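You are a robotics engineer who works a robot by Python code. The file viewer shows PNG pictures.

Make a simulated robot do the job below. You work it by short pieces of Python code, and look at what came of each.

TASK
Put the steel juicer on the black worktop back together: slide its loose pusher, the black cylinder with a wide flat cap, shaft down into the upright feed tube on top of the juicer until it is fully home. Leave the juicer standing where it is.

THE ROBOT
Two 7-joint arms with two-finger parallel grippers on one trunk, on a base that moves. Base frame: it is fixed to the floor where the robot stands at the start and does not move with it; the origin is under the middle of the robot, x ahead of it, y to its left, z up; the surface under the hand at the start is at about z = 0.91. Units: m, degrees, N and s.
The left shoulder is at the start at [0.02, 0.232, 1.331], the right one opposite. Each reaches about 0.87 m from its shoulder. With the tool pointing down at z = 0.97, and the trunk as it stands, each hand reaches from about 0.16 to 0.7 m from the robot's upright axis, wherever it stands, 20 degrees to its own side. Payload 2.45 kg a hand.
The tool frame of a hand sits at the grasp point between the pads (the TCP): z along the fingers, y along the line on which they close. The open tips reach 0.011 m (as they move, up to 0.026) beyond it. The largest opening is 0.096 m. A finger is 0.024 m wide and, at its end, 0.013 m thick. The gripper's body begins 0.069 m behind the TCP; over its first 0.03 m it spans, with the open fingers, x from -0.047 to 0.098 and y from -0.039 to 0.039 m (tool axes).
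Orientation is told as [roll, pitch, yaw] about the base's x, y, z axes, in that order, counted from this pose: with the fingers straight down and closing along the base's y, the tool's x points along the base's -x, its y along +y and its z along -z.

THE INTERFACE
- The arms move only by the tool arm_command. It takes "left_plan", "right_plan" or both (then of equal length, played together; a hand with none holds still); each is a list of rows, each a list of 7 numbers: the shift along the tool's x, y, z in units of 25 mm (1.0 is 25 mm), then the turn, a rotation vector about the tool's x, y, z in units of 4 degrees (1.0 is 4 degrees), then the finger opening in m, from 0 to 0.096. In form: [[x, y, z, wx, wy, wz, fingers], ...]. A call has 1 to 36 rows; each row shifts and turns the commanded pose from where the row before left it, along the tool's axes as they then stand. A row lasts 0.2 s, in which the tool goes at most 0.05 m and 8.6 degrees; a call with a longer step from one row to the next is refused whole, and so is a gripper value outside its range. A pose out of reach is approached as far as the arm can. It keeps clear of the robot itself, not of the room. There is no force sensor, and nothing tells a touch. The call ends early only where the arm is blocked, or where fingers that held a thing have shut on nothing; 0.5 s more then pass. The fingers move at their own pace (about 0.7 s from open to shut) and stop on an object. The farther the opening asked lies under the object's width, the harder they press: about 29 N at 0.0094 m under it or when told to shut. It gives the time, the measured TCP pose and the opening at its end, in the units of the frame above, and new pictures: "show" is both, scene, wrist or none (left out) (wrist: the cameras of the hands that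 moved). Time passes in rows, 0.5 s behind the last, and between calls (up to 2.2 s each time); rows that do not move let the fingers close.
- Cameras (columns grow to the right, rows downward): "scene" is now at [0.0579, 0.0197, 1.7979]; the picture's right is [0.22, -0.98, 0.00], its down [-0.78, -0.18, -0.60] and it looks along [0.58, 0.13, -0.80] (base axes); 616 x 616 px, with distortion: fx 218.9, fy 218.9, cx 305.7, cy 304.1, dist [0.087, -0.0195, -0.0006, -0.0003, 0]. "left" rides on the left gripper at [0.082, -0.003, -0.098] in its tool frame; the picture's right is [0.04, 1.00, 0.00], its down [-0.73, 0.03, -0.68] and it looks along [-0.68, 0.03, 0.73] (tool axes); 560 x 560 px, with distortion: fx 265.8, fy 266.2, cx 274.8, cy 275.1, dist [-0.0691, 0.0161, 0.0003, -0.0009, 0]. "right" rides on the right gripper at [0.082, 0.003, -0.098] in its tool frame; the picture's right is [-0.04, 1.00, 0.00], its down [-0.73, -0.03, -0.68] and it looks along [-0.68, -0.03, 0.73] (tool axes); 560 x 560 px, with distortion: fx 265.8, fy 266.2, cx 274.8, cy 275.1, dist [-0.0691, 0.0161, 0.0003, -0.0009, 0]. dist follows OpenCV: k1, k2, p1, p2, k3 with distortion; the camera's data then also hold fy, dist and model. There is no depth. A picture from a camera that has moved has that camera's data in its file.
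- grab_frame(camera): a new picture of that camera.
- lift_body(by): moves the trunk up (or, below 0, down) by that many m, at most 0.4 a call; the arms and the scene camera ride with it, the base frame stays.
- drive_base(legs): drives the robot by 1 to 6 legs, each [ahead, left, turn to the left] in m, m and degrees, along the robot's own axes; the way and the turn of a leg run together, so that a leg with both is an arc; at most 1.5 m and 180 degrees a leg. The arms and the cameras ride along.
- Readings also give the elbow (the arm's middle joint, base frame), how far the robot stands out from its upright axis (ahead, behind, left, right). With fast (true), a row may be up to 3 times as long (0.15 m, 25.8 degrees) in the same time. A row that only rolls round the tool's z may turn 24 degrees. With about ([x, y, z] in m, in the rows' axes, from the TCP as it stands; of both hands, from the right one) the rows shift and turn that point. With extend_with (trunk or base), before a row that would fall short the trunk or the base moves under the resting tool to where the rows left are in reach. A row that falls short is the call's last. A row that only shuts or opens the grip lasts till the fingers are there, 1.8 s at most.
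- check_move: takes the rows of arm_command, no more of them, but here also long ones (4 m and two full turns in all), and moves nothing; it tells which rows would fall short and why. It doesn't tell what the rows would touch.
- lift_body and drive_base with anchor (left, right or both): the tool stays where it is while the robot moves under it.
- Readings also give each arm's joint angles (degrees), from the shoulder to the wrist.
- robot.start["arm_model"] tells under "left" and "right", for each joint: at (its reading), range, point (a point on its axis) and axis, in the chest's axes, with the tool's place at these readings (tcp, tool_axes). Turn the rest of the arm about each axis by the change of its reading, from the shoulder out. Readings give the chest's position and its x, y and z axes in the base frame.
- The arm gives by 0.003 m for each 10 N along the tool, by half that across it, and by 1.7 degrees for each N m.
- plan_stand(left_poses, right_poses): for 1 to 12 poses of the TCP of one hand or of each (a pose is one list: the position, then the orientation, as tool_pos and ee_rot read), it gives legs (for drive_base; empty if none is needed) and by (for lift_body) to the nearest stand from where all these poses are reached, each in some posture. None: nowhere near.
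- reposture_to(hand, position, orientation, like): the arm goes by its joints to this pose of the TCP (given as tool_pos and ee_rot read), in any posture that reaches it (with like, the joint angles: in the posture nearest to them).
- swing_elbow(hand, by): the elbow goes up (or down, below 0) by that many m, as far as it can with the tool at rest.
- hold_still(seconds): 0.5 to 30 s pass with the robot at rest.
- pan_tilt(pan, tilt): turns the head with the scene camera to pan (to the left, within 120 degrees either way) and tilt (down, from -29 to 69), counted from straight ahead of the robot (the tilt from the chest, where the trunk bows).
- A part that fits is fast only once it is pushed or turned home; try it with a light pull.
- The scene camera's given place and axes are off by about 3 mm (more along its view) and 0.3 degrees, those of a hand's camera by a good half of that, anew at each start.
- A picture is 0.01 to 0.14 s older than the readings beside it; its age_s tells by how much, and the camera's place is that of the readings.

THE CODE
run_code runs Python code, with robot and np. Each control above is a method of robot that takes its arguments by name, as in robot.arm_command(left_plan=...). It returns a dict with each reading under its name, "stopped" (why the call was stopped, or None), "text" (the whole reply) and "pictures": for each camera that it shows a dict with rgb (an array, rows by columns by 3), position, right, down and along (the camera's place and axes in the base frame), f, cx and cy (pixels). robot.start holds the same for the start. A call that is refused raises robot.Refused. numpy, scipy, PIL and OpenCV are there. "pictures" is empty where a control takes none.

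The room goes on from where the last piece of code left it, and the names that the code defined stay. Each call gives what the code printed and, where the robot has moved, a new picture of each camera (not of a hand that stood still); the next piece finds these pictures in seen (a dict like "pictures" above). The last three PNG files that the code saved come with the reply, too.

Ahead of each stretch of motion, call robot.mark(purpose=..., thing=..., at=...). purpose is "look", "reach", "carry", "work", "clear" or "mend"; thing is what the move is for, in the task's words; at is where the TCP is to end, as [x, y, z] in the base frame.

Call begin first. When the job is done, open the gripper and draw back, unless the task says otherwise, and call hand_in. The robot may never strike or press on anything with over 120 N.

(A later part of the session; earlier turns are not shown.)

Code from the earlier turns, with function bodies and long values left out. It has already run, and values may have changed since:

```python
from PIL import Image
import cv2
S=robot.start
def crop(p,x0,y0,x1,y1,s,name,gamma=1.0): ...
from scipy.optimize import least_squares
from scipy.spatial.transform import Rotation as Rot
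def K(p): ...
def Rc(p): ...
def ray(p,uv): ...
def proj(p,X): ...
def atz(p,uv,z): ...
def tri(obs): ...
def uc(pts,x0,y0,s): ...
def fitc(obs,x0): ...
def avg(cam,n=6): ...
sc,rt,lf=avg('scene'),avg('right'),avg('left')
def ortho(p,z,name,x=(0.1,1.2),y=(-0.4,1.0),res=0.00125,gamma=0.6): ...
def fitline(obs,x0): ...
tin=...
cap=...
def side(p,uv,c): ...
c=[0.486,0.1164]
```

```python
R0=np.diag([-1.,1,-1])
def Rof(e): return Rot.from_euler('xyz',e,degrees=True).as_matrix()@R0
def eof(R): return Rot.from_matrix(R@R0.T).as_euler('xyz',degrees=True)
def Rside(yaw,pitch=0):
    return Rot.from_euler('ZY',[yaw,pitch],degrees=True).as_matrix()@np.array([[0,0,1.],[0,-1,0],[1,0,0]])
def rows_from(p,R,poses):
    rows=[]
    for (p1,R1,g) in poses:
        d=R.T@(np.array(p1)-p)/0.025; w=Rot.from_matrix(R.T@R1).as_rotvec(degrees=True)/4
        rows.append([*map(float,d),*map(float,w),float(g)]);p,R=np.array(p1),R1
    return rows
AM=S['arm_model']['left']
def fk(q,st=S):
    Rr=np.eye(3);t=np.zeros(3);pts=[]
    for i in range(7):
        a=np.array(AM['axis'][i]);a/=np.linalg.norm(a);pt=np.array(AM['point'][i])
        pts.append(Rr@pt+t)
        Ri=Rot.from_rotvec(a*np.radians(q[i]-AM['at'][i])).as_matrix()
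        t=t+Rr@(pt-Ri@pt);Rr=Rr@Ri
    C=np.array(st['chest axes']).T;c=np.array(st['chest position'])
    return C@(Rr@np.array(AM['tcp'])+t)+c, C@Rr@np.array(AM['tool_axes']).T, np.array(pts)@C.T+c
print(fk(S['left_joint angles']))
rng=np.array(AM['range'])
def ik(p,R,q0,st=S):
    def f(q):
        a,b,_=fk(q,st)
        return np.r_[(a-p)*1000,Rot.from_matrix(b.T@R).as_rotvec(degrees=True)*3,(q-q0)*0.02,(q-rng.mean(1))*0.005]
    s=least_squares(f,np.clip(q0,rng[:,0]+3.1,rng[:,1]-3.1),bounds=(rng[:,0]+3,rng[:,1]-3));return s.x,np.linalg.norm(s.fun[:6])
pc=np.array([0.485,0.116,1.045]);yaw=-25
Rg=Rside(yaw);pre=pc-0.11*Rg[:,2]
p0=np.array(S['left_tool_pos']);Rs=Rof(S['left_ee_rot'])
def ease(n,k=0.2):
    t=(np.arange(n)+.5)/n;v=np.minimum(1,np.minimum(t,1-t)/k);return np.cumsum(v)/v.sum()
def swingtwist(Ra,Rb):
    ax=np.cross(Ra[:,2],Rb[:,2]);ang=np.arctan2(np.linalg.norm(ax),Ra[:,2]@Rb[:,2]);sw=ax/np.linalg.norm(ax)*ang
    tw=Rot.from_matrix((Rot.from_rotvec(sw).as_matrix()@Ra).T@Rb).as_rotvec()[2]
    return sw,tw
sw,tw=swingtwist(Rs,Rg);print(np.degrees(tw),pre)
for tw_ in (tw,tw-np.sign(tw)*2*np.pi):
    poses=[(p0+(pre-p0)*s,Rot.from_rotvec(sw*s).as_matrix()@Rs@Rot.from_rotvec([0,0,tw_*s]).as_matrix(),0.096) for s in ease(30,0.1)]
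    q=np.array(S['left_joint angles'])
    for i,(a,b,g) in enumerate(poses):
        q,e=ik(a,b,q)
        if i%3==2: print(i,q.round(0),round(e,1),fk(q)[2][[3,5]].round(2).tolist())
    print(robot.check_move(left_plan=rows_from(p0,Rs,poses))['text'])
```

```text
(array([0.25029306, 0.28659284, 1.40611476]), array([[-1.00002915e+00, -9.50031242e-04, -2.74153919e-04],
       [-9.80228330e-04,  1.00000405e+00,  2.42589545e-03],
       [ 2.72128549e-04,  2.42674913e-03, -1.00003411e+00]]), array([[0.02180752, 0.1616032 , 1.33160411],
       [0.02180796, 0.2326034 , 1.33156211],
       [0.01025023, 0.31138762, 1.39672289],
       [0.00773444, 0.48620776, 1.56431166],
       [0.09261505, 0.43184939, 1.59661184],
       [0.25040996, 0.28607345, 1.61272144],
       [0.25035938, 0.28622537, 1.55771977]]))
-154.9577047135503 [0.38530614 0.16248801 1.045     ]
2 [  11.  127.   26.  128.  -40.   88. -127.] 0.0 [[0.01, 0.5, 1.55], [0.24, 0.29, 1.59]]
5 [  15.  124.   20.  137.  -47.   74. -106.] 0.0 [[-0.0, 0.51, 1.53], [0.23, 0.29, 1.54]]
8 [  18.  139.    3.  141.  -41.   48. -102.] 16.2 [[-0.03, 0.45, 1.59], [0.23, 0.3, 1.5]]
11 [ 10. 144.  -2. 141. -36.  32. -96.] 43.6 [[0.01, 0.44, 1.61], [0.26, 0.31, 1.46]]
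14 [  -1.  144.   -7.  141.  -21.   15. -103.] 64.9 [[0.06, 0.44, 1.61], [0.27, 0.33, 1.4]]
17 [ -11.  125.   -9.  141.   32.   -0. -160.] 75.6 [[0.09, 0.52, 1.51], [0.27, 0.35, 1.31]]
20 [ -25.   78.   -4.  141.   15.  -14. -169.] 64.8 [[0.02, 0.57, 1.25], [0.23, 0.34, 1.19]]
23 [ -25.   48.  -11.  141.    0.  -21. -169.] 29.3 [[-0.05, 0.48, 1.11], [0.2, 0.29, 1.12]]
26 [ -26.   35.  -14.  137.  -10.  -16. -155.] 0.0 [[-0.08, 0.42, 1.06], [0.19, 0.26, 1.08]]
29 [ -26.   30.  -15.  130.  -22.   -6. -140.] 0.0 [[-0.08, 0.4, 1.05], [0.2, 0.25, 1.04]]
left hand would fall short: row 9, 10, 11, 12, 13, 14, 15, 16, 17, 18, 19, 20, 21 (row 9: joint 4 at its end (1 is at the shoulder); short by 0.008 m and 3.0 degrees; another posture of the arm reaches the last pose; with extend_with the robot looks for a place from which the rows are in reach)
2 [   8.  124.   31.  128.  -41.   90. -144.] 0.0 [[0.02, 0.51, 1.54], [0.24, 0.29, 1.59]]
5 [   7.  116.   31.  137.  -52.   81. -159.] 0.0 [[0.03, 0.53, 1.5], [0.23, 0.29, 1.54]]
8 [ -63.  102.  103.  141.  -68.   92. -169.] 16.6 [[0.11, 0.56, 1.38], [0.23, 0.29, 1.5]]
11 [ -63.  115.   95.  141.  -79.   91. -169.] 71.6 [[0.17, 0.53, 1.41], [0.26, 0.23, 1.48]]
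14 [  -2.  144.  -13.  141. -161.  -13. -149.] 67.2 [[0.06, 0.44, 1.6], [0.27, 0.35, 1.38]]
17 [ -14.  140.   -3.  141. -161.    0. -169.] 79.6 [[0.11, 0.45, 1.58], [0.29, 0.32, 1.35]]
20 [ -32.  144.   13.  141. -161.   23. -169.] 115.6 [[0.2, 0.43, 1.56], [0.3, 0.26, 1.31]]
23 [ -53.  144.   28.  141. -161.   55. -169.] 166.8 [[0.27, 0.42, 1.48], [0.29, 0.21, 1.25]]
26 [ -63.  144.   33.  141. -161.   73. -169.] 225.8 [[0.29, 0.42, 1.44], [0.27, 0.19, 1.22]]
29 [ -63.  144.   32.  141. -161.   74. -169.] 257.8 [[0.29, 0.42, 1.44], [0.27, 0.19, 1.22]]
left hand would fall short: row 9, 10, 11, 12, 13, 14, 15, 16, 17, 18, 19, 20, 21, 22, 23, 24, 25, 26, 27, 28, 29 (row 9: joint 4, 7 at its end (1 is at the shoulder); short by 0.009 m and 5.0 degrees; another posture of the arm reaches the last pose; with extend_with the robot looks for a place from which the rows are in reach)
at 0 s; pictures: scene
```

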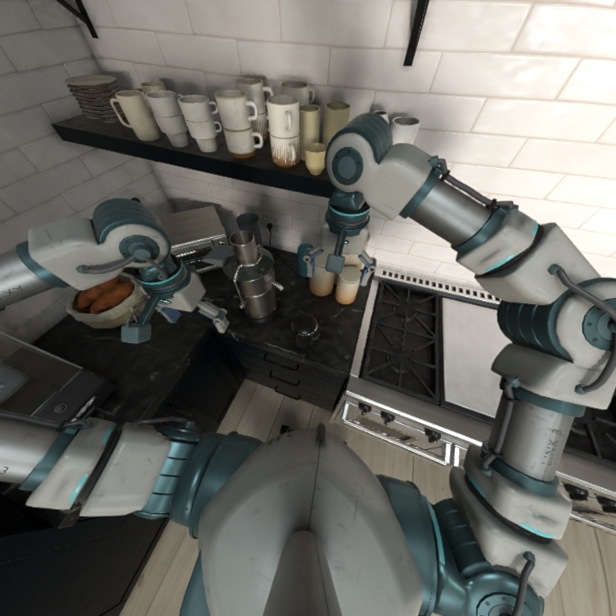

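```python
q0=np.array(S['left_joint angles'])
tc=np.array([0.643,0.383,1.309])
for yaw in (-50,-40,-25,-10,0,10):
    Rg=Rside(yaw);pre=pc-0.11*Rg[:,2]
    for g in ([-10,40,-15,120,-100,30,0],[-10,40,-15,120,100,30,100],[-10,40,-15,120,0,-30,-130]):
        q,e=ik(pre,Rg,np.array(g,float));print(yaw,q.round(0),round(e,1),fk(q)[2][[3,5]].round(2).tolist())
for yaw in (-20,0,15):
  for z in (1.47,1.33):
    for g in ([20,40,-15,100,-100,30,0],[20,40,-15,100,100,30,100],[20,40,-15,100,0,-30,-130]):
        q,e=ik(np.r_[tc[:2],z],Rside(yaw),np.array(g,float));print('T',yaw,z,q.round(0),round(e,1),fk(q)[2][[3,5]].round(2).tolist())
```

```text
-50 [-16.  24.   6. 115. -74.  46. -77.] 0.0 [[-0.04, 0.37, 1.02], [0.28, 0.36, 1.05]]
-50 [  62.   71. -113.  115.   68.   39.  169.] 0.3 [[0.14, 0.55, 1.26], [0.28, 0.36, 1.04]]
-50 [  -9.   57.  -23.  115.   -9.   20. -128.] 0.0 [[0.02, 0.51, 1.13], [0.28, 0.36, 1.04]]
-40 [ -12.   57.  -28.  122. -126.  -12.  -14.] 0.0 [[0.01, 0.51, 1.13], [0.24, 0.32, 1.05]]
-40 [ -1.  65. -43. 122.  73.  21. 151.] 0.1 [[0.04, 0.53, 1.16], [0.24, 0.32, 1.04]]
-40 [ -18.   48.  -17.  122.  -11.    8. -134.] 0.0 [[-0.03, 0.48, 1.1], [0.24, 0.32, 1.04]]
-25 [ -28.   21.   -9.  130. -133.    9.  -33.] 0.0 [[-0.1, 0.35, 1.03], [0.2, 0.25, 1.04]]
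-25 [-18.  46. -30. 130. 110.  21.  97.] 0.0 [[-0.03, 0.47, 1.09], [0.2, 0.25, 1.04]]
-25 [ -26.   30.  -15.  130.  -22.   -6. -140.] 0.0 [[-0.08, 0.4, 1.05], [0.2, 0.25, 1.04]]
-10 [ -34.   -6.   -9.  131. -149.   10.  -41.] 0.0 [[-0.14, 0.19, 1.03], [0.17, 0.17, 1.04]]
-10 [-18.  32. -36. 131. 111.  37.  79.] 0.0 [[-0.05, 0.4, 1.04], [0.17, 0.17, 1.04]]
-10 [ -31.    7.  -16.  131.  -39.  -11. -145.] 0.0 [[-0.13, 0.26, 1.02], [0.17, 0.17, 1.04]]
0 [ -37.  -20.  -12.  129. -152.    4.  -51.] 0.0 [[-0.15, 0.11, 1.06], [0.17, 0.12, 1.04]]
0 [-20.  19. -37. 128. 104.  43.  73.] 0.0 [[-0.07, 0.33, 1.01], [0.17, 0.12, 1.04]]
0 [ -20.   18.  -37.  129.  -76.  -42. -107.] 0.0 [[-0.07, 0.32, 1.01], [0.17, 0.12, 1.04]]
10 [ -36.  -20.  -21.  123. -108.  -16. -100.] 0.1 [[-0.14, 0.1, 1.06], [0.17, 0.06, 1.04]]
10 [-21.   7. -39. 123.  94.  48.  72.] 0.0 [[-0.08, 0.25, 1.0], [0.17, 0.06, 1.04]]
10 [ -14.   13.  -45.  124.  -82.  -58. -107.] 0.0 [[-0.04, 0.29, 1.0], [0.17, 0.06, 1.04]]
T -20 1.47 [  60.   52.  -16.   93. -111.   47.   -2.] 0.0 [[0.23, 0.5, 1.25], [0.45, 0.45, 1.47]]
T -20 1.47 [ 143.   64. -138.   93.  138.   -1.  152.] 0.1 [[0.14, 0.53, 1.45], [0.45, 0.45, 1.47]]
T -20 1.47 [  97.   70.  -76.   93.   82.  -21. -169.] 0.9 [[0.17, 0.54, 1.36], [0.45, 0.45, 1.47]]
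T -20 1.33 [  37.   53.  -12.   98. -111.   32.   -8.] 0.0 [[0.17, 0.5, 1.18], [0.45, 0.45, 1.33]]
T -20 1.33 [ 94.  74. -95.  98. 159.   4. 112.] 0.1 [[0.15, 0.55, 1.34], [0.45, 0.45, 1.33]]
T -20 1.33 [  54.   69.  -44.   98.   68.  -13. -169.] 0.1 [[0.15, 0.54, 1.26], [0.45, 0.45, 1.33]]
T 0 1.47 [  58.   42.  -13.  102. -149.   60.   20.] 0.0 [[0.26, 0.46, 1.22], [0.44, 0.38, 1.47]]
T 0 1.47 [ 144.   61. -144.  100.  161.   24.  130.] 35.0 [[0.15, 0.52, 1.46], [0.45, 0.41, 1.43]]
T 0 1.47 [  61.   50.  -22.  102.   32.  -56. -151.] 0.0 [[0.24, 0.49, 1.25], [0.44, 0.38, 1.47]]
T 0 1.33 [  34.   34.   -1.  107. -157.   49.   14.] 0.0 [[0.21, 0.42, 1.11], [0.44, 0.38, 1.33]]
T 0 1.33 [ 131.   62. -144.  107.  161.   39.  127.] 7.3 [[0.17, 0.53, 1.43], [0.44, 0.39, 1.32]]
T 0 1.33 [  40.   54.  -22.  107.   17.  -41. -137.] 0.0 [[0.18, 0.5, 1.19], [0.44, 0.38, 1.33]]
T 15 1.47 [  93.   60.  -69.  104. -161.   63.   65.] 0.4 [[0.22, 0.52, 1.35], [0.44, 0.33, 1.47]]
T 15 1.47 [ 71. -20.  36. 103. 161.  67. -34.] 7.8 [[0.34, 0.13, 1.24], [0.45, 0.32, 1.48]]
T 15 1.47 [  62.   41.  -22.  104.   10.  -70. -145.] 0.0 [[0.27, 0.45, 1.23], [0.44, 0.33, 1.47]]
T 15 1.33 [  48.  -20.   43.  108. -161.   54.  -54.] 33.2 [[0.28, 0.13, 1.13], [0.44, 0.36, 1.29]]
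T 15 1.33 [ 38.   2.   8. 108. 161.  55.   8.] 27.1 [[0.26, 0.25, 1.08], [0.46, 0.29, 1.32]]
T 15 1.33 [  40.   42.  -19.  109.   -2.  -59. -135.] 0.0 [[0.21, 0.46, 1.15], [0.44, 0.33, 1.33]]
at 0 s; pictures: none, as the robot has not moved
```

```python
yaw=-45;Rg=Rside(yaw);pre=pc-0.10*Rg[:,2]
q1,e=ik(pre,Rg,np.array([-15,35,0,118,-65,35,-80.]));print(q1.round(0),e)
for s in np.linspace(0,1,11):
    a,b,pts=fk(q0+(q1-q0)*s);print(round(s,1),a.round(3),b[:,2].round(2),b[:,0].round(2),pts[[3,5]].round(2).tolist())
sw,tw=swingtwist(Rs,Rg);print(np.degrees(tw))
def path1(s):
    return (p0+(pre-p0)*s+4*s*(1-s)*np.array([0.075,0.02,0.0]),Rot.from_rotvec(sw*s).as_matrix()@Rs@Rot.from_rotvec([0,0,tw*s]).as_matrix(),0.096)
poses=[path1(s) for s in ease(26,0.15)]
q=q0.copy()
for i,(a,b,g) in enumerate(poses):
    q,e=ik(a,b,q)
    if i%2: print(i,a.round(3),q.round(0),round(e,1),fk(q)[2][[3,5]].round(2).tolist())
rows=rows_from(p0,Rs,poses);print(np.linalg.norm(np.array(rows)[:,3:6],axis=1).max()*4)
more=[(pc,Rg,0.096),(pc+[0,0.02,0.15],Rside(-42),0.096),(np.array([0.53,0.25,1.43]),Rside(-32),0.096),(np.r_[tc[:2],1.48],Rside(-20),0.096),(np.r_[tc[:2],1.325],Rside(-20),0.096)]
print(robot.check_move(left_plan=rows_from(p0,Rs,poses+more))['text'])
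```

```text
[-18.  33.  -4. 118. -68.  27. -81.] 0.00280396681217062
0.0 [0.25  0.287 1.406] [-0.  0. -1.] [-1. -0.  0.] [[0.01, 0.49, 1.56], [0.25, 0.29, 1.61]]
0.1 [0.284 0.292 1.376] [ 0.04 -0.21 -0.98] [-0.99 -0.13 -0.01] [[0.03, 0.52, 1.52], [0.28, 0.34, 1.58]]
0.2 [0.314 0.294 1.344] [ 0.08 -0.4  -0.91] [-0.96 -0.26  0.04] [[0.04, 0.55, 1.46], [0.3, 0.38, 1.53]]
0.3 [0.342 0.293 1.309] [ 0.12 -0.57 -0.81] [-0.91 -0.39  0.13] [[0.05, 0.57, 1.41], [0.32, 0.41, 1.48]]
0.4 [0.366 0.289 1.271] [ 0.18 -0.7  -0.69] [-0.83 -0.48  0.27] [[0.05, 0.58, 1.35], [0.33, 0.43, 1.41]]
0.5 [0.385 0.281 1.231] [ 0.25 -0.8  -0.55] [-0.73 -0.53  0.44] [[0.05, 0.57, 1.29], [0.33, 0.45, 1.35]]
0.6 [0.4   0.27  1.191] [ 0.33 -0.85 -0.41] [-0.6  -0.52  0.61] [[0.04, 0.56, 1.23], [0.33, 0.45, 1.28]]
0.7 [0.41  0.255 1.151] [ 0.42 -0.87 -0.28] [-0.45 -0.46  0.76] [[0.03, 0.54, 1.17], [0.32, 0.43, 1.21]]
0.8 [0.416 0.236 1.112] [ 0.51 -0.84 -0.16] [-0.29 -0.35  0.89] [[0.01, 0.51, 1.12], [0.31, 0.41, 1.15]]
0.9 [0.417 0.213 1.076] [ 0.61 -0.79 -0.07] [-0.14 -0.19  0.97] [[-0.01, 0.47, 1.08], [0.29, 0.38, 1.09]]
1.0 [0.414 0.187 1.045] [ 0.71 -0.71  0.  ] [0. 0. 1.] [[-0.04, 0.42, 1.05], [0.27, 0.33, 1.04]]
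-134.92924565272835
1 [0.264 0.29  1.395] [   9.  128.   27.  124.  -38.   92. -134.] 0.0 [[0.01, 0.49, 1.56], [0.26, 0.3, 1.6]]
3 [0.293 0.287 1.37 ] [   7.  126.   24.  125.  -43.   83. -126.] 0.0 [[0.02, 0.5, 1.54], [0.27, 0.31, 1.57]]
5 [0.328 0.283 1.337] [   6.  123.   19.  128.  -48.   71. -115.] 0.0 [[0.03, 0.52, 1.53], [0.29, 0.32, 1.54]]
7 [0.357 0.278 1.305] [   4.  120.   14.  130.  -54.   59. -103.] 0.0 [[0.04, 0.53, 1.51], [0.3, 0.34, 1.49]]
9 [0.381 0.271 1.273] [  2. 118.   8. 132. -60.  46. -92.] 0.0 [[0.05, 0.53, 1.5], [0.3, 0.35, 1.45]]
11 [0.401 0.263 1.24 ] [ -2. 116.   3. 134. -66.  32. -80.] 0.0 [[0.06, 0.54, 1.48], [0.31, 0.36, 1.4]]
13 [0.415 0.254 1.208] [ -9. 117.  -2. 134. -73.  15. -67.] 0.0 [[0.08, 0.54, 1.48], [0.31, 0.36, 1.34]]
15 [0.425 0.243 1.175] [-21. 121.  -4. 134. -68.  -7. -65.] 0.0 [[0.11, 0.53, 1.49], [0.3, 0.37, 1.29]]
17 [0.43  0.231 1.143] [-35. 114.   3. 133. -67. -16. -64.] 0.0 [[0.13, 0.55, 1.43], [0.3, 0.36, 1.23]]
19 [0.43  0.218 1.111] [-55. 113.  14. 130. -76. -28. -51.] 0.0 [[0.15, 0.55, 1.39], [0.29, 0.36, 1.17]]
21 [0.425 0.203 1.078] [-63. 139.   0. 126. -75. -65. -31.] 9.5 [[0.27, 0.46, 1.42], [0.28, 0.35, 1.12]]
23 [0.417 0.191 1.053] [-63. 139.  -0. 127. -76. -64. -22.] 41.5 [[0.27, 0.46, 1.42], [0.28, 0.35, 1.12]]
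25 [0.414 0.187 1.045] [-63. 139.  -0. 127. -77. -63. -19.] 52.2 [[0.27, 0.46, 1.42], [0.28, 0.35, 1.12]]
7.338810378259886
left hand would fall short: row 23, 24, 25, 26, 27, 28 (row 23: joint 1 at its end (1 is at the shoulder); short by 0.015 m and 6.0 degrees; another posture of the arm reaches the last pose; with extend_with the robot looks for a place from which the rows are in reach)
at 0 s; pictures: scene
```

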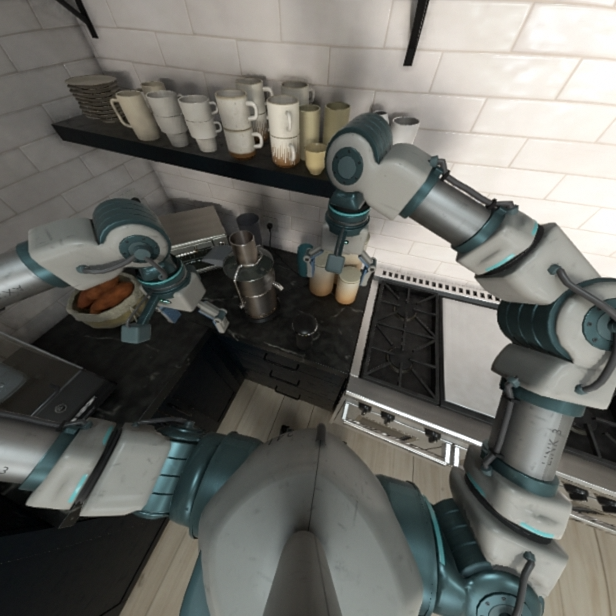

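```python
a0,b0,_=fk(q0)
def path1(s):
    a,b,_=fk(q0+(q1-q0)*s)
    b=Rot.from_matrix(b).as_matrix()
    return (a+(1-s)*(p0-a0),b,0.096)
poses=[path1(s) for s in ease(24,0.15)];poses[-1]=(pre,Rg,0.096)
rows=rows_from(p0,Rs,poses);print(np.linalg.norm(np.array(rows)[:,3:6],axis=1).max()*4)
r=robot.check_move(left_plan=rows);print(r)
print(robot.check_move(left_plan=rows_from(p0,Rs,poses+more))['text'])
```

```text
7.656803988264176
{'stopped': None, 'text': 'every row is in reach', 'every row is in reach': '', 'pictures': {}}
every row is in reach
at 0 s; pictures: scene
```

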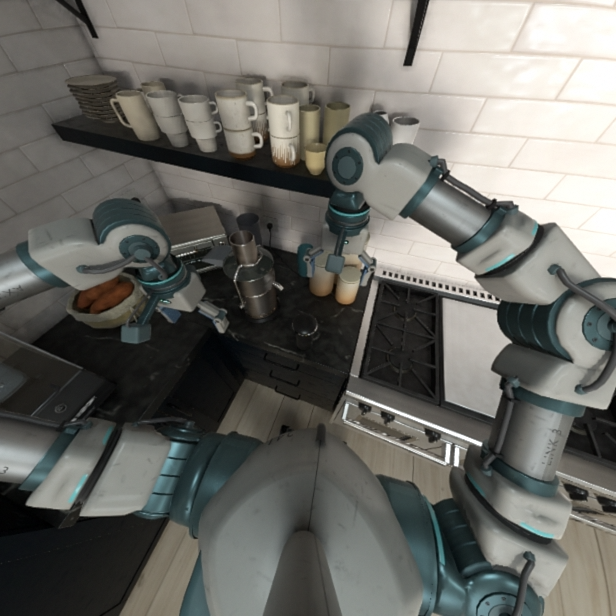

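```python
crop(sc,0,280,260,616,4,'a.png',0.55)
for z in (0.91,1.0,1.1,1.2,1.3): print(z,atz(sc,[(112,383),(82,367),(20,372),(0,335),(65,428)],z)[:,:2].round(2).tolist())
```

```text
0.91 [[0.17, 0.8], [0.21, 0.95], [0.15, 1.16], [0.26, 1.38], [0.02, 0.84]]
1.0 [[0.16, 0.72], [0.19, 0.86], [0.14, 1.04], [0.24, 1.24], [0.02, 0.75]]
1.1 [[0.15, 0.63], [0.18, 0.75], [0.13, 0.91], [0.22, 1.09], [0.03, 0.66]]
1.2 [[0.14, 0.54], [0.16, 0.65], [0.12, 0.79], [0.19, 0.94], [0.03, 0.57]]
1.3 [[0.12, 0.46], [0.14, 0.54], [0.11, 0.66], [0.17, 0.78], [0.04, 0.48]]
at 0 s; pictures: a.png
```

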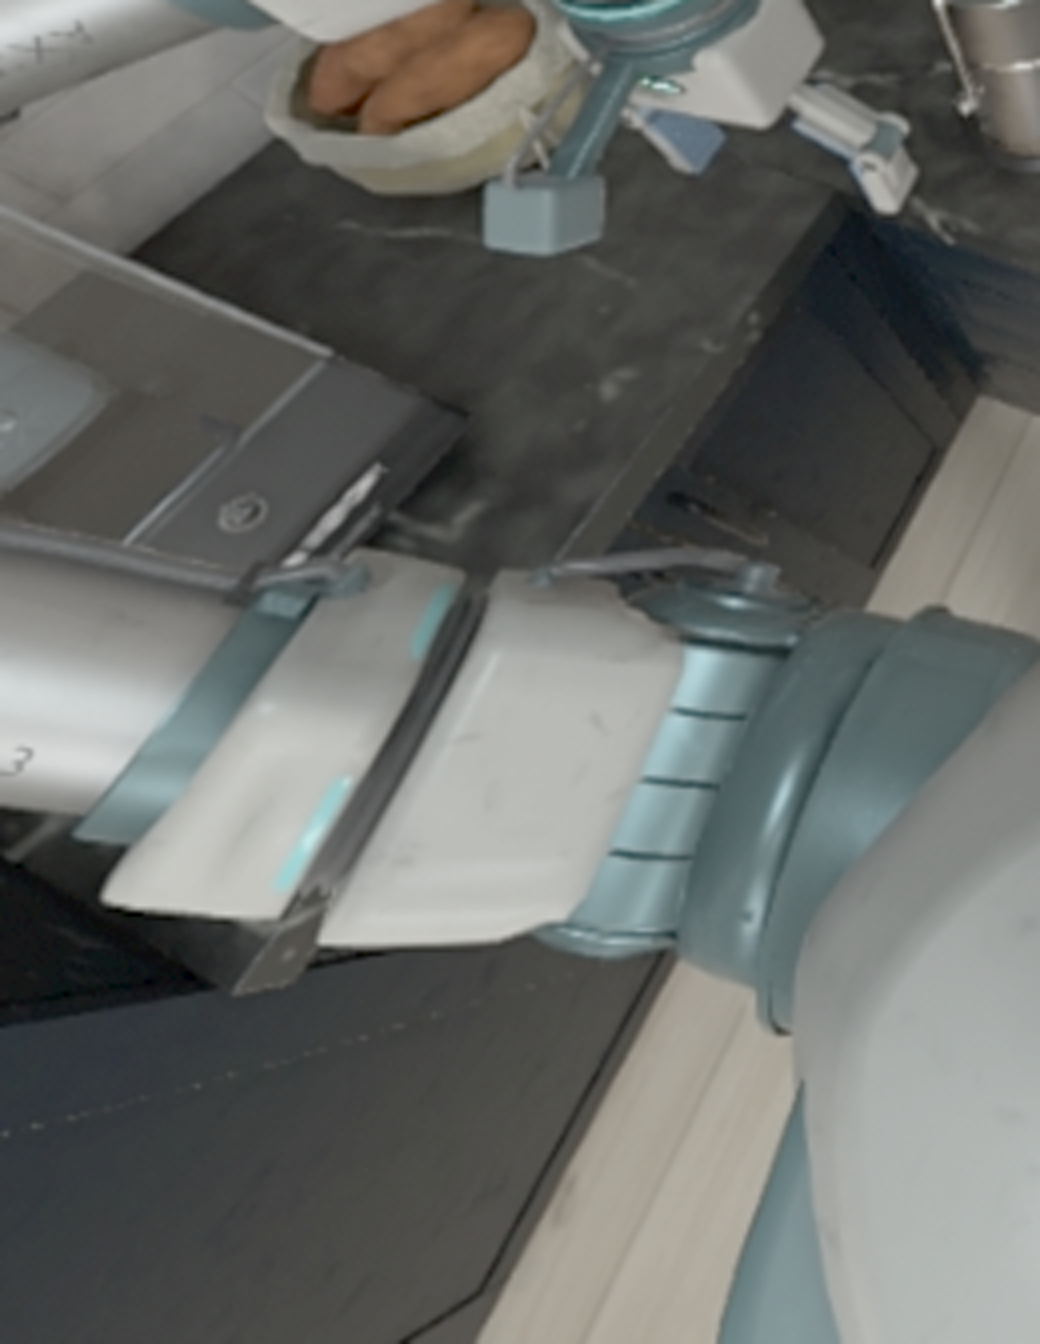

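```python
print(atz(sc,[(58,528),(72,526)],0.91))
robot.mark(purpose="reach",thing="pusher",at=pre.tolist())
r=robot.arm_command(left_plan=rows);print(r['text'])
cp,cR=pre.copy(),Rg.copy()
```

```text
[[-0.18707706  0.65382203  0.91      ]
 [-0.17622683  0.62031544  0.91      ]]
t: 5.8
left_tool_pos: [0.4135, 0.1823, 1.048]
left_ee_rot: [-118.2, 89.9, 16.8]
left_gripper_width: 0.0956
left_joint angles: [-10.9, 53.6, -23.6, 119.7, -1.8, 10.8, -138.1]
left_elbow: [0.0061, 0.5003, 1.1155]
right_tool_pos: [0.3828, 0.0245, 1.4726]
right_ee_rot: [-0.1, 0.1, -0.1]
right_gripper_width: 0.096
right_joint angles: [132.0, 8.9, -86.3, 74.9, 129.0, -108.5, 74.0]
right_elbow: [0.2745, -0.2512, 1.5659]
left joints allow a turn about the tool's z of: [100.0, -360.0]
trunk travel left (down, up): [-0.498, 0.069]
robot x, y, heading: [0.001, -0.0006, 0.1]
stands out: [0.464, 0.276, 0.586, 0.319]
chest position: [0.0052, 0.003, 1.3309]
chest axes: [[1.0, 0.0, -0.0048], [0.0, 1.0, -0.0021], [0.0048, 0.0021, 1.0]]
head pan, tilt: [12.5, 53.3]
at 6 s; pictures: scene, left
```

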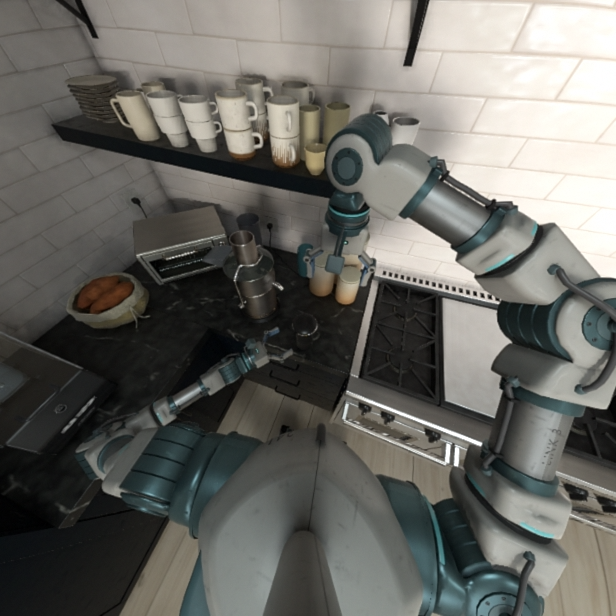

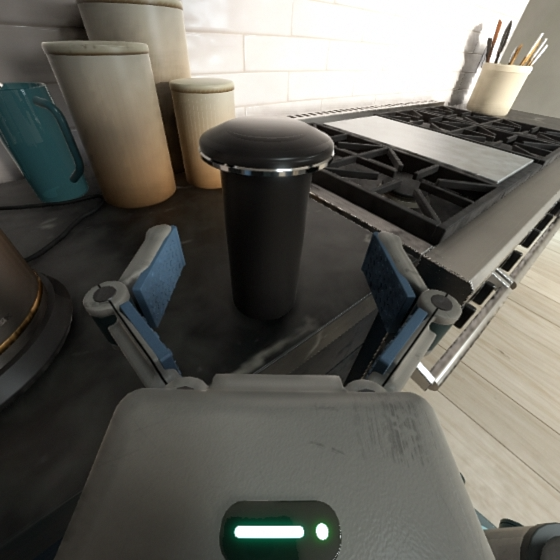

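```python
st=r
lf1=avg('left');sc1=avg('scene');rt1=avg('right')
print({a:b for a,b in lf1.items() if a!='rgb'})
print(Rof(r['left_ee_rot']).round(4))
crop(lf1,185,105,350,335,5,'a.png',0.55)
crop(rt1,270,30,470,220,5,'b.png',0.6)
```

```text
{'position': array([0.3458, 0.2555, 1.1288]), 'right': array([-0.7068, -0.7063,  0.0386]), 'down': array([-0.4993,  0.4594, -0.7346]), 'along': array([ 0.5011, -0.5385, -0.6773]), 'f': 265.8, 'cx': 274.8, 'cy': 275.1, 'fy': 266.2, 'dist': array([-0.0691,  0.0161,  0.0003, -0.0009,  0.    ]), 'model': 'radial', 'age_s': 0.11}
[[-1.700e-03 -7.071e-01  7.071e-01]
 [-5.000e-04 -7.071e-01 -7.071e-01]
 [ 1.000e+00 -1.500e-03  8.000e-04]]
at 6 s; pictures: a.png, b.png
```

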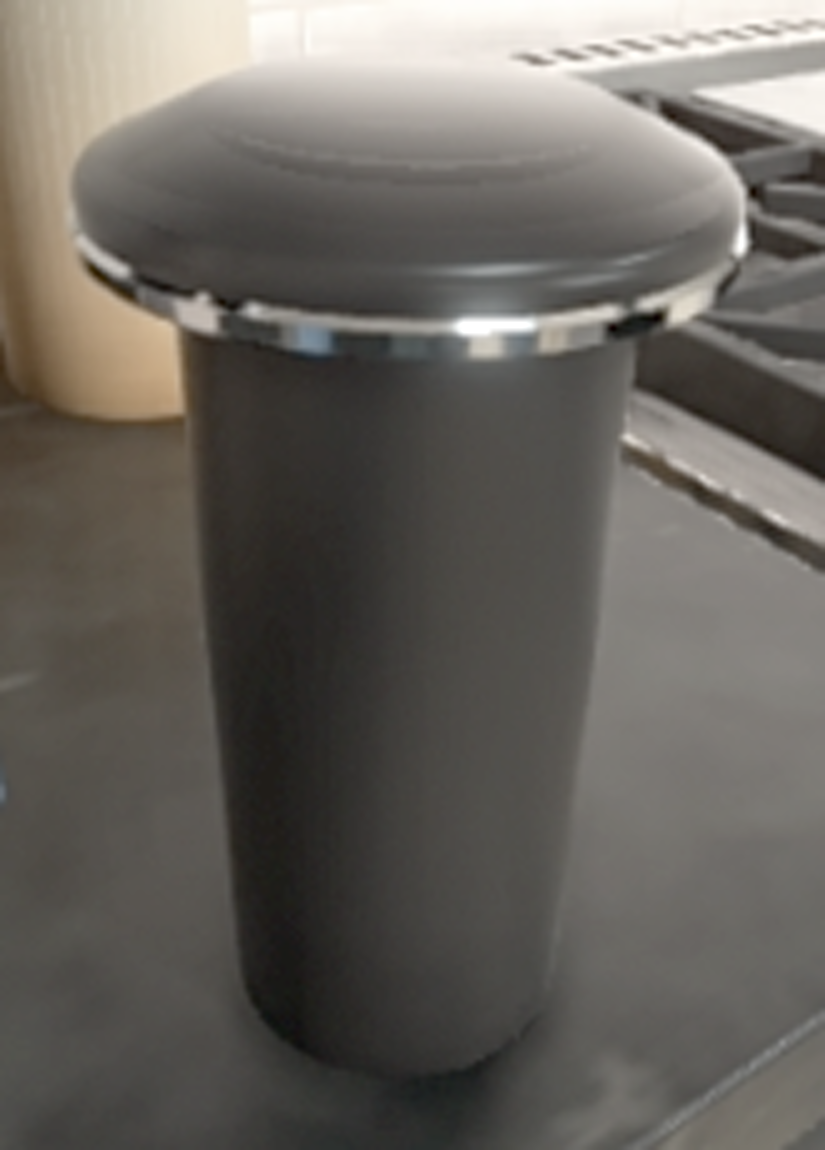

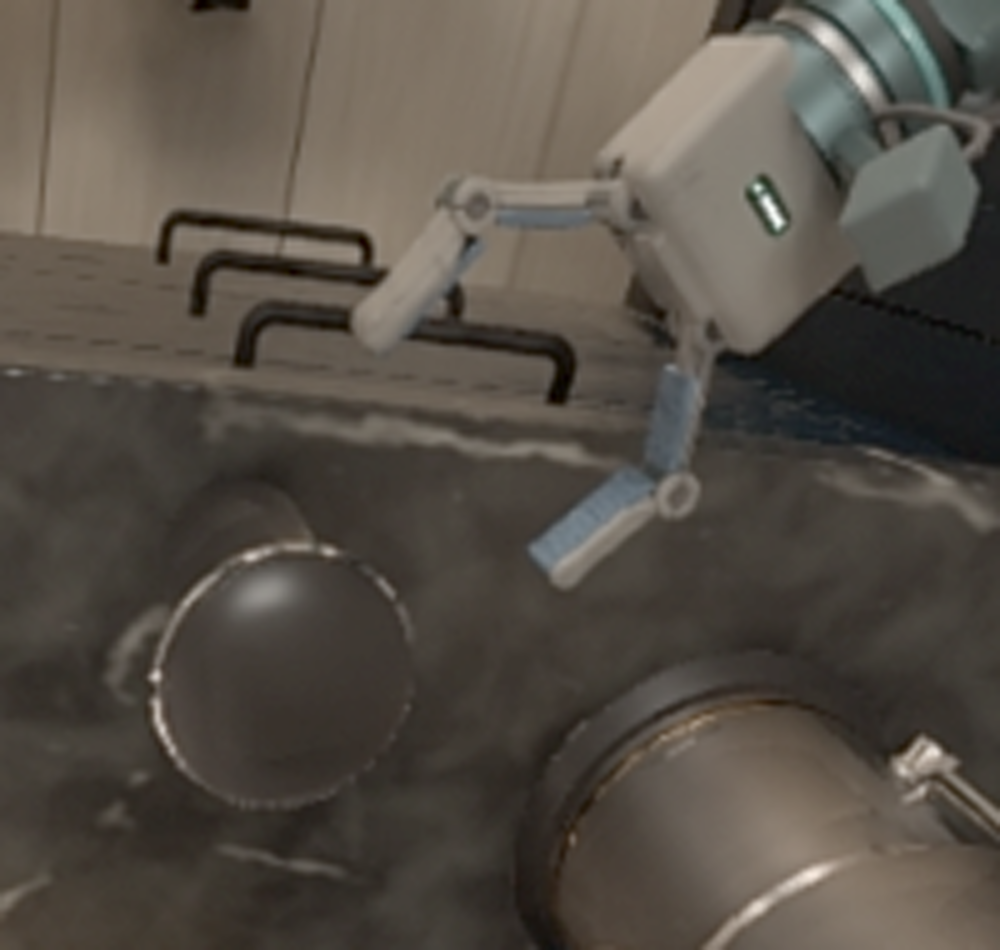

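```python
ring=uc([(78,255),(100,282),(140,307),(215,337),(300,352),(400,360),(480,359),(560,353),(620,341),(690,318),(735,283),(746,255)],185,105,5)
print(fitc([(lf1,ring),cap[1],cap[2]],[0.485,0.116,1.07,0.05]))
for z in (1.068,1.072,1.076,1.08):
    X=atz(lf1,ring,z)
    s=least_squares(lambda q:np.linalg.norm(X[:,:2]-q[:2],axis=1)-q[2],[0.48,0.12,0.04]);print(z,s.x.round(4),np.std(s.fun).round(4))
sd=uc([(180,335),(187,410),(207,620),(228,850),(241,970),(636,345),(625,420),(597,630),(566,860),(551,970)],185,105,5)
print(side(lf1,sd,[0.485,0.116]))
print(side(lf1,uc([(72,215),(749,220)],185,105,5),[0.485,0.116]))
bt=uc([(248,1000),(280,1042),(330,1068),(400,1080),(470,1068),(520,1035),(545,995)],185,105,5)
for z in (0.90,0.91,0.92):
    X=atz(lf1,bt,z)
    s=least_squares(lambda q:np.linalg.norm(X[:,:2]-q[:2],axis=1)-q[2],[0.48,0.12,0.04]);print(z,s.x.round(4),np.std(s.fun).round(4))
```

```text
(array([0.49004748, 0.11537073, 1.0676045 , 0.05033892]), array([-1.9, -1.2, -0.4,  1.3,  1.3,  1.2,  0.7,  0.6, -0.2, -1. , -2.2,
       -2.5,  0.8,  1.2,  2.2,  2.1,  2.9,  1.9,  1.6,  0.5, -0.2, -0.3,
       -2.1, -1.4, -1.9, -2.2, -2.3, -0.2, -3.4, -0.9, -0.6, -0.8, -1.8,
       -1.2, -0.6,  0.7,  1.4,  3.7,  5.1]))
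1.068 [0.486  0.1196 0.0464] 0.0004
1.072 [0.4767 0.1286 0.0434] 0.0003
1.076 [0.4675 0.1375 0.0403] 0.0003
1.08 [0.4583 0.1465 0.0372] 0.0003
[[ 0.0371  1.0537]
 [ 0.0371  1.0422]
 [ 0.0371  1.0051]
 [ 0.0374  0.9527]
 [ 0.0373  0.9181]
 [-0.0304  1.0538]
 [-0.0302  1.0421]
 [-0.03    1.0041]
 [-0.0299  0.9503]
 [-0.0298  0.918 ]]
[[ 0.0499  1.0718]
 [-0.0434  1.0737]]
0.9 [0.4984 0.1083 0.0361] 0.0002
0.91 [0.4917 0.1148 0.0345] 0.0002
0.92 [0.485  0.1212 0.0329] 0.0002
at 6 s; pictures: none, as the robot has not moved
```

```python
def cur(r): return np.array(r['left_tool_pos']),Rof(r['left_ee_rot'])
p,R=cur(st)
g=np.array([0.4893,0.1168,1.049])
poses=[(p+(g-p)*s,Rg,0.096) for s in ease(7,0.3)]+[(g,Rg,0.055)]
robot.mark(purpose="reach",thing="pusher",at=g.tolist())
st=robot.arm_command(left_plan=rows_from(p,R,poses));print(st['text'])
```

```text
t: 8.2
left_tool_pos: [0.4901, 0.1182, 1.0484]
left_ee_rot: [-163.8, 89.9, -28.9]
left_gripper_width: 0.0695
left_joint angles: [11.9, 45.2, -40.5, 110.4, -4.9, 3.3, -134.0]
left_elbow: [0.095, 0.4635, 1.0856]
right_tool_pos: [0.3828, 0.0245, 1.4726]
right_ee_rot: [-0.1, 0.1, -0.1]
right_gripper_width: 0.096
right_joint angles: [132.1, 8.8, -86.3, 74.9, 129.1, -108.5, 74.1]
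right_elbow: [0.2745, -0.2512, 1.5659]
left joints allow a turn about the tool's z of: [100.0, -360.0]
trunk travel left (down, up): [-0.498, 0.069]
robot x, y, heading: [0.001, -0.0006, 0.1]
stands out: [0.538, 0.276, 0.546, 0.319]
chest position: [0.005, 0.0027, 1.331]
chest axes: [[1.0, -0.0001, -0.0052], [0.0, 1.0, -0.0017], [0.0052, 0.0017, 1.0]]
head pan, tilt: [12.5, 53.3]
at 8 s; pictures: scene, left
```

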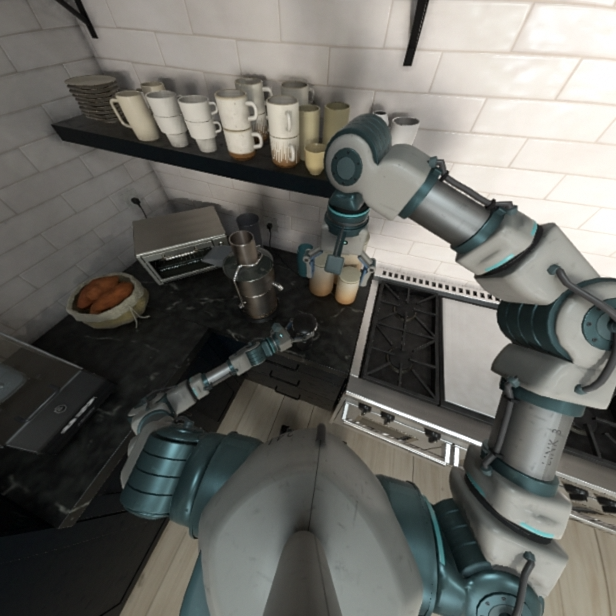

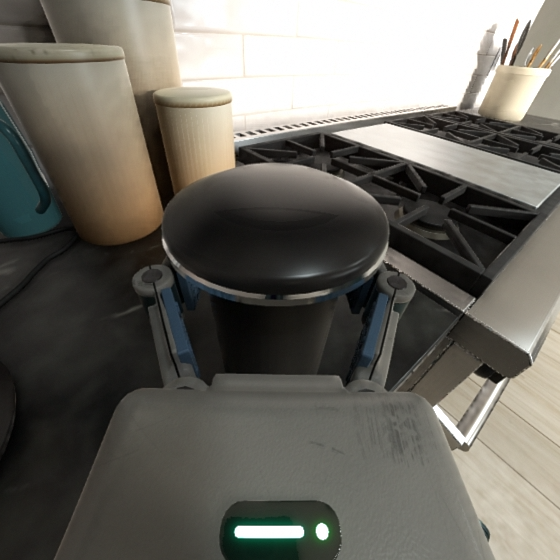

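```python
st_g=st
lf2=avg('left');rt2=avg('right');sc2=avg('scene')
crop(lf2,130,150,420,390,4,'a.png',0.5)
crop(rt2,270,70,420,220,6,'b.png',0.6)
p,R=cur(st);print(R.round(4))
def bez(Ps,s):
    Ps=[np.array(x,float) for x in Ps]
    while len(Ps)>1: Ps=[a+(b-a)*s for a,b in zip(Ps[:-1],Ps[1:])]
    return Ps[0]
for yt in (-25,-15,-5,5):
    e=np.array([0.643,0.383,1.475])
    poses=[(bez([p,p+[0,0,0.25],[0.52,0.27,1.50],e],s),Rside(-45+(yt+45)*s),0.055) for s in ease(20,0.2)]
    poses+=[(e-[0,0,0.03*k],Rside(yt),0.055) for k in range(1,6)]
    poses+=[(e-[0,0,0.15]-Rside(yt)[:,2]*0.03*k,Rside(yt),0.055) for k in range(1,5)]
    print(yt,robot.check_move(left_plan=rows_from(p,R,poses))['text'])
    q=np.array(st['left_joint angles'])
    for i,(a,b,g_) in enumerate(poses):
        q,er=ik(a,b,q,st)
        if i%3==1: print(i,a.round(3),q.round(0),round(er,1),fk(q)[2][[3,5]].round(2).tolist())
```

```text
[[-1.500e-03 -7.083e-01  7.059e-01]
 [ 8.000e-04 -7.059e-01 -7.083e-01]
 [ 1.000e+00 -5.000e-04  1.700e-03]]
-25 every row is in reach
1 [0.49  0.119 1.072] [  13.   47.  -41.  113.  -11.    0. -126.] 0.0 [[0.1, 0.47, 1.09], [0.34, 0.26, 1.07]]
4 [0.494 0.133 1.183] [  29.   58.  -47.  127.   -9.  -15. -112.] 0.0 [[0.13, 0.51, 1.17], [0.34, 0.27, 1.18]]
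7 [0.506 0.172 1.3  ] [  55.   70.  -57.  131.   10.  -21. -111.] 0.0 [[0.15, 0.55, 1.26], [0.34, 0.3, 1.3]]
10 [0.53  0.228 1.393] [  80.   76.  -67.  125.   42.  -20. -128.] 0.0 [[0.13, 0.56, 1.32], [0.36, 0.34, 1.39]]
13 [0.567 0.294 1.454] [  88.   75.  -66.  112.   75.  -22. -159.] 0.0 [[0.14, 0.56, 1.34], [0.39, 0.4, 1.45]]
16 [0.618 0.359 1.477] [ 118.   72. -101.   98.   90.  -14. -169.] 8.2 [[0.14, 0.55, 1.39], [0.43, 0.44, 1.47]]
19 [0.643 0.383 1.475] [ 119.   70. -105.   93.   90.  -12. -169.] 13.9 [[0.15, 0.54, 1.4], [0.45, 0.45, 1.47]]
22 [0.643 0.383 1.385] [ 134.   67. -139.   93.   66.   11. -140.] 0.0 [[0.15, 0.54, 1.42], [0.46, 0.47, 1.38]]
25 [0.616 0.396 1.325] [ 109.   78. -113.   98.   50.    8. -137.] 0.0 [[0.12, 0.56, 1.35], [0.43, 0.48, 1.32]]
28 [0.534 0.434 1.325] [ 104.   93. -104.  109.    1.    9.  -92.] 0.0 [[0.03, 0.58, 1.33], [0.35, 0.52, 1.32]]
-15 every row is in reach
1 [0.49  0.119 1.072] [  13.   47.  -40.  113.  -11.   -0. -126.] 0.0 [[0.1, 0.47, 1.09], [0.34, 0.26, 1.07]]
4 [0.494 0.133 1.183] [  27.   57.  -46.  127.   -9.  -17. -113.] 0.0 [[0.13, 0.51, 1.16], [0.33, 0.26, 1.18]]
7 [0.506 0.172 1.3  ] [  51.   68.  -52.  133.    9.  -27. -111.] 0.0 [[0.15, 0.54, 1.25], [0.33, 0.29, 1.3]]
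10 [0.53  0.228 1.393] [  70.   73.  -56.  128.   34.  -30. -122.] 0.0 [[0.14, 0.55, 1.31], [0.35, 0.33, 1.39]]
13 [0.567 0.294 1.454] [  80.   73.  -57.  116.   53.  -31. -139.] 0.0 [[0.15, 0.55, 1.33], [0.38, 0.37, 1.45]]
16 [0.618 0.359 1.477] [  83.   69.  -56.  102.   62.  -31. -153.] 0.0 [[0.17, 0.54, 1.33], [0.42, 0.42, 1.48]]
19 [0.643 0.383 1.475] [  82.   67.  -55.   95.   64.  -30. -158.] 0.0 [[0.18, 0.54, 1.33], [0.44, 0.44, 1.47]]
22 [0.643 0.383 1.385] [  69.   70.  -55.  100.   49.  -20. -145.] 0.0 [[0.16, 0.55, 1.3], [0.44, 0.44, 1.38]]
25 [0.614 0.391 1.325] [  53.   75.  -48.  106.   27.  -14. -125.] 0.0 [[0.12, 0.56, 1.28], [0.41, 0.44, 1.32]]
28 [0.527 0.414 1.325] [ 49.  95. -52. 119. -22. -12. -66.] 0.1 [[0.03, 0.58, 1.35], [0.33, 0.47, 1.32]]
-5 every row is in reach
1 [0.49  0.119 1.072] [  13.   46.  -40.  114.  -11.   -0. -126.] 0.0 [[0.1, 0.47, 1.09], [0.34, 0.26, 1.07]]
4 [0.494 0.133 1.183] [  26.   56.  -45.  128.   -9.  -20. -114.] 0.0 [[0.13, 0.51, 1.15], [0.33, 0.26, 1.18]]
7 [0.506 0.172 1.3  ] [  48.   66.  -49.  135.    8.  -34. -112.] 0.0 [[0.15, 0.54, 1.24], [0.33, 0.28, 1.3]]
10 [0.53  0.228 1.393] [  66.   70.  -50.  131.   28.  -39. -119.] 0.0 [[0.16, 0.55, 1.29], [0.34, 0.31, 1.39]]
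13 [0.567 0.294 1.454] [  76.   70.  -50.  120.   40.  -42. -129.] 0.0 [[0.16, 0.55, 1.32], [0.37, 0.35, 1.45]]
16 [0.618 0.359 1.477] [  80.   67.  -52.  106.   43.  -42. -137.] 0.0 [[0.18, 0.54, 1.32], [0.41, 0.39, 1.48]]
19 [0.643 0.383 1.475] [  81.   65.  -53.  100.   41.  -40. -138.] 0.0 [[0.19, 0.53, 1.32], [0.44, 0.4, 1.47]]
22 [0.643 0.383 1.385] [  67.   68.  -52.  105.   25.  -33. -124.] 0.0 [[0.17, 0.54, 1.29], [0.44, 0.4, 1.38]]
25 [0.613 0.386 1.325] [  55.   73.  -49.  112.    9.  -30. -108.] 0.0 [[0.13, 0.55, 1.28], [0.41, 0.4, 1.32]]
28 [0.523 0.393 1.325] [ 46.  92. -47. 128.  -4. -32. -86.] 0.0 [[0.05, 0.58, 1.34], [0.32, 0.41, 1.32]]
5 every row is in reach
1 [0.49  0.119 1.072] [  12.   46.  -40.  114.  -11.   -1. -126.] 0.0 [[0.1, 0.47, 1.09], [0.34, 0.26, 1.07]]
4 [0.494 0.133 1.183] [  25.   55.  -44.  129.  -10.  -23. -115.] 0.0 [[0.13, 0.5, 1.15], [0.33, 0.25, 1.18]]
7 [0.506 0.172 1.3  ] [  46.   63.  -47.  136.    6.  -41. -113.] 0.0 [[0.16, 0.53, 1.22], [0.32, 0.26, 1.3]]
10 [0.53  0.228 1.393] [  63.   67.  -47.  133.   23.  -50. -117.] 0.0 [[0.17, 0.54, 1.28], [0.33, 0.29, 1.39]]
13 [0.567 0.294 1.454] [  73.   66.  -47.  122.   31.  -54. -124.] 0.0 [[0.18, 0.54, 1.31], [0.36, 0.32, 1.45]]
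16 [0.618 0.359 1.477] [  78.   63.  -49.  109.   30.  -54. -129.] 0.0 [[0.2, 0.53, 1.31], [0.41, 0.35, 1.48]]
19 [0.643 0.383 1.475] [  79.   61.  -51.  103.   27.  -53. -129.] 0.0 [[0.21, 0.52, 1.31], [0.44, 0.37, 1.47]]
22 [0.643 0.383 1.385] [  67.   64.  -52.  108.   14.  -47. -117.] 0.0 [[0.19, 0.53, 1.28], [0.44, 0.37, 1.38]]
25 [0.613 0.38  1.325] [  57.   69.  -51.  115.    3.  -47. -105.] 0.0 [[0.15, 0.54, 1.27], [0.41, 0.36, 1.32]]
28 [0.523 0.373 1.325] [ 49.  83. -49. 133.   0. -53. -95.] 0.0 [[0.08, 0.57, 1.3], [0.32, 0.35, 1.32]]
at 8 s; pictures: scene, a.png, b.png
```

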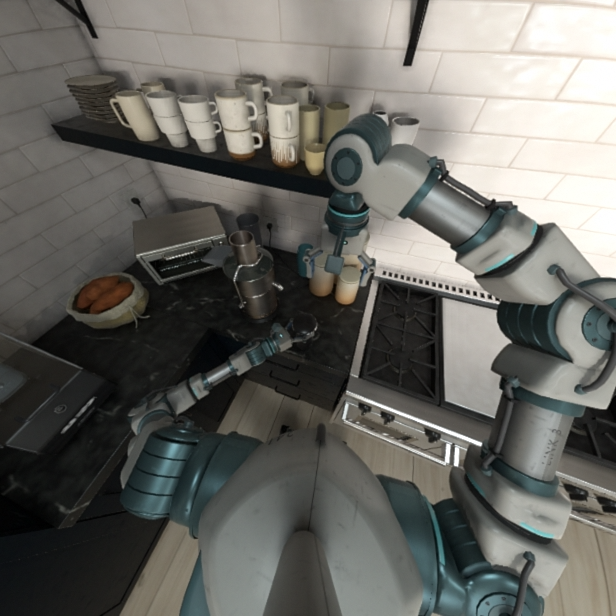

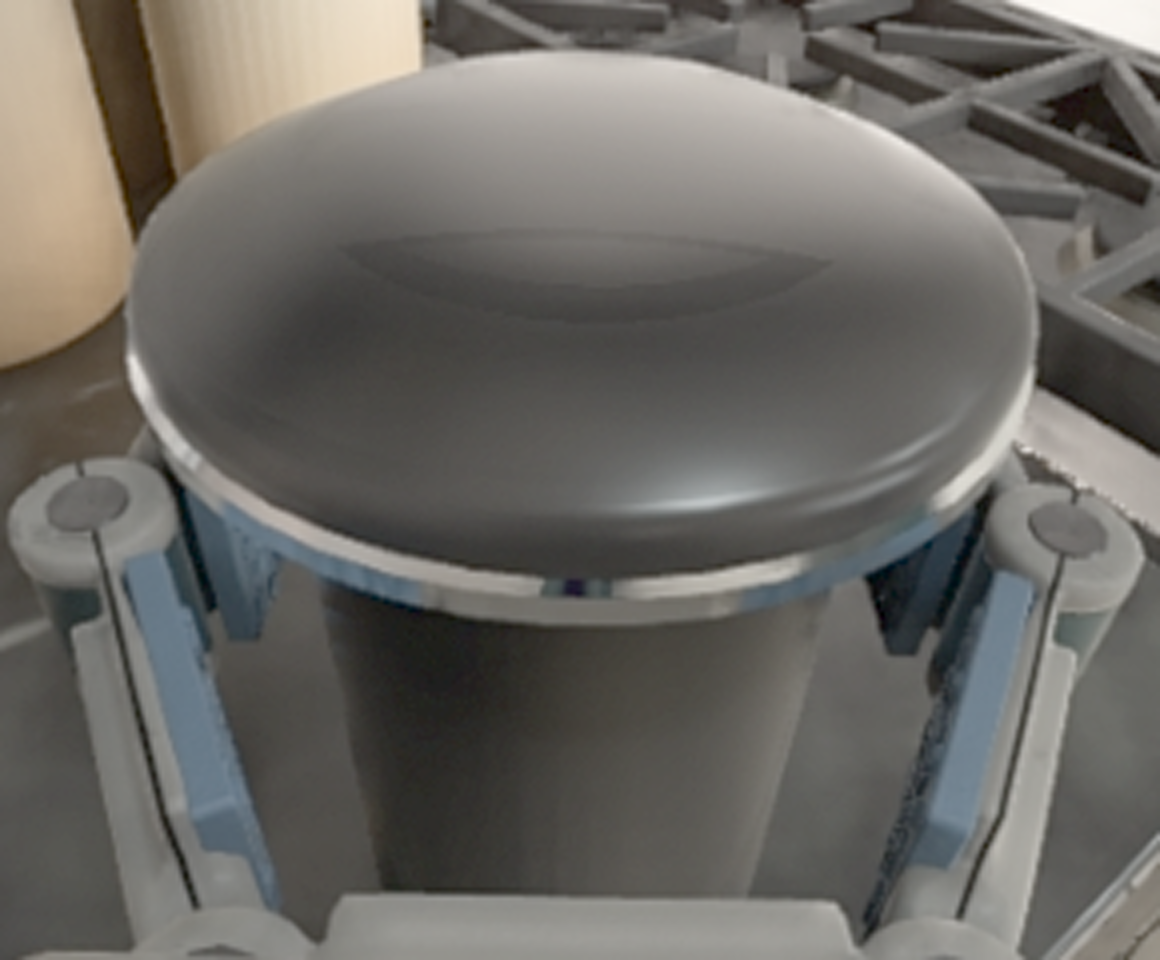

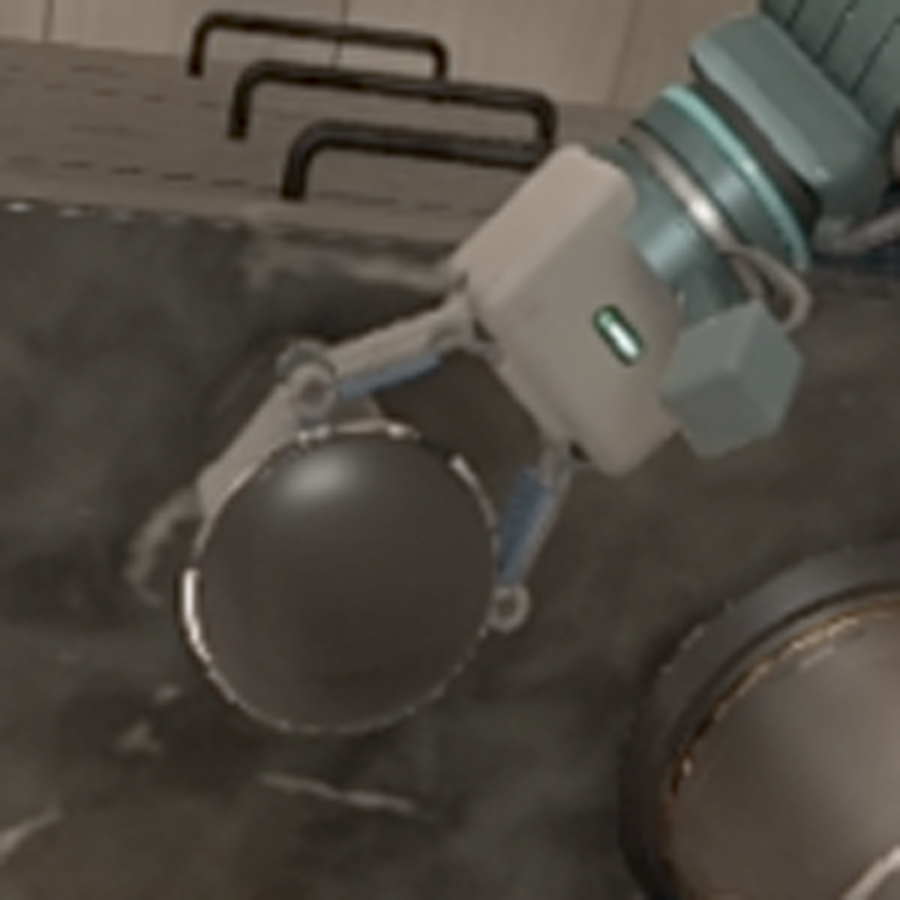

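```python
ring2=uc([(130,385),(160,447),(200,495),(270,550),(350,587),(440,612),(520,623),(600,626),(700,620),(800,598),(880,567),(950,523),(1000,462),(1030,400)],130,150,4)
print(fitc([(lf1,ring),(lf2,ring2)],[0.485,0.116,1.07,0.05]))
for z in (1.062,1.064,1.066,1.068):
    X=atz(lf2,ring2,z)
    s=least_squares(lambda q:np.linalg.norm(X[:,:2]-q[:2],axis=1)-q[2],[0.48,0.12,0.04]);print(z,s.x.round(4),np.std(s.fun).round(4),(R.T@(np.r_[s.x[:2],z]-p)).round(4))
    print(side(lf2,uc([(322,595),(350,730),(383,885),(830,595),(790,735),(748,893)],130,150,4),s.x)[:,0])
print(R.T@(lf2['position']-p))
capr=uc([(182,600),(205,520),(250,460),(320,425),(395,424),(460,458),(497,530),(497,600),(465,665),(400,718),(330,733),(260,720),(205,668)],270,70,6)
for z in (1.064,1.068):
    X=atz(rt2,capr,z)
    s=least_squares(lambda q:np.linalg.norm(X[:,:2]-q[:2],axis=1)-q[2],[0.48,0.12,0.04]);print(z,s.x.round(4),np.std(s.fun).round(4))
```

```text
(array([0.49495144, 0.11291763, 1.06480496, 0.04958414]), array([-1.9, -1.8, -1.4,  0.1,  0.1,  0.3,  0.2,  0.6,  0.4,  0.6,  0.7,
        1.4,  1.5,  0.9,  0.8,  1. ,  0.9,  0.6,  0.2, -0.1, -0.3, -0.7,
       -0.9, -1.1, -1.5, -0.6]))
1.062 [0.4993 0.1104 0.052 ] 0.0003 [ 0.0136 -0.001   0.0121]
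[ 0.0362  0.0359  0.0353 -0.0377 -0.0379 -0.039 ]
1.064 [0.4971 0.1127 0.0505] 0.0003 [ 0.0156 -0.0011  0.0088]
[ 0.0352  0.0348  0.0342 -0.0366 -0.0368 -0.0378]
1.066 [0.4949 0.1151 0.049 ] 0.0003 [ 0.0176 -0.0012  0.0056]
[ 0.0341  0.0338  0.0332 -0.0355 -0.0357 -0.0367]
1.068 [0.4926 0.1175 0.0474] 0.0003 [ 0.0196 -0.0013  0.0023]
[ 0.033   0.0327  0.0322 -0.0344 -0.0346 -0.0355]
[ 0.08186325 -0.00382758 -0.09844038]
1.064 [0.4913 0.1167 0.0502] 0.0004
1.068 [0.4898 0.116  0.0498] 0.0004
at 8 s; pictures: none, as the robot has not moved
```

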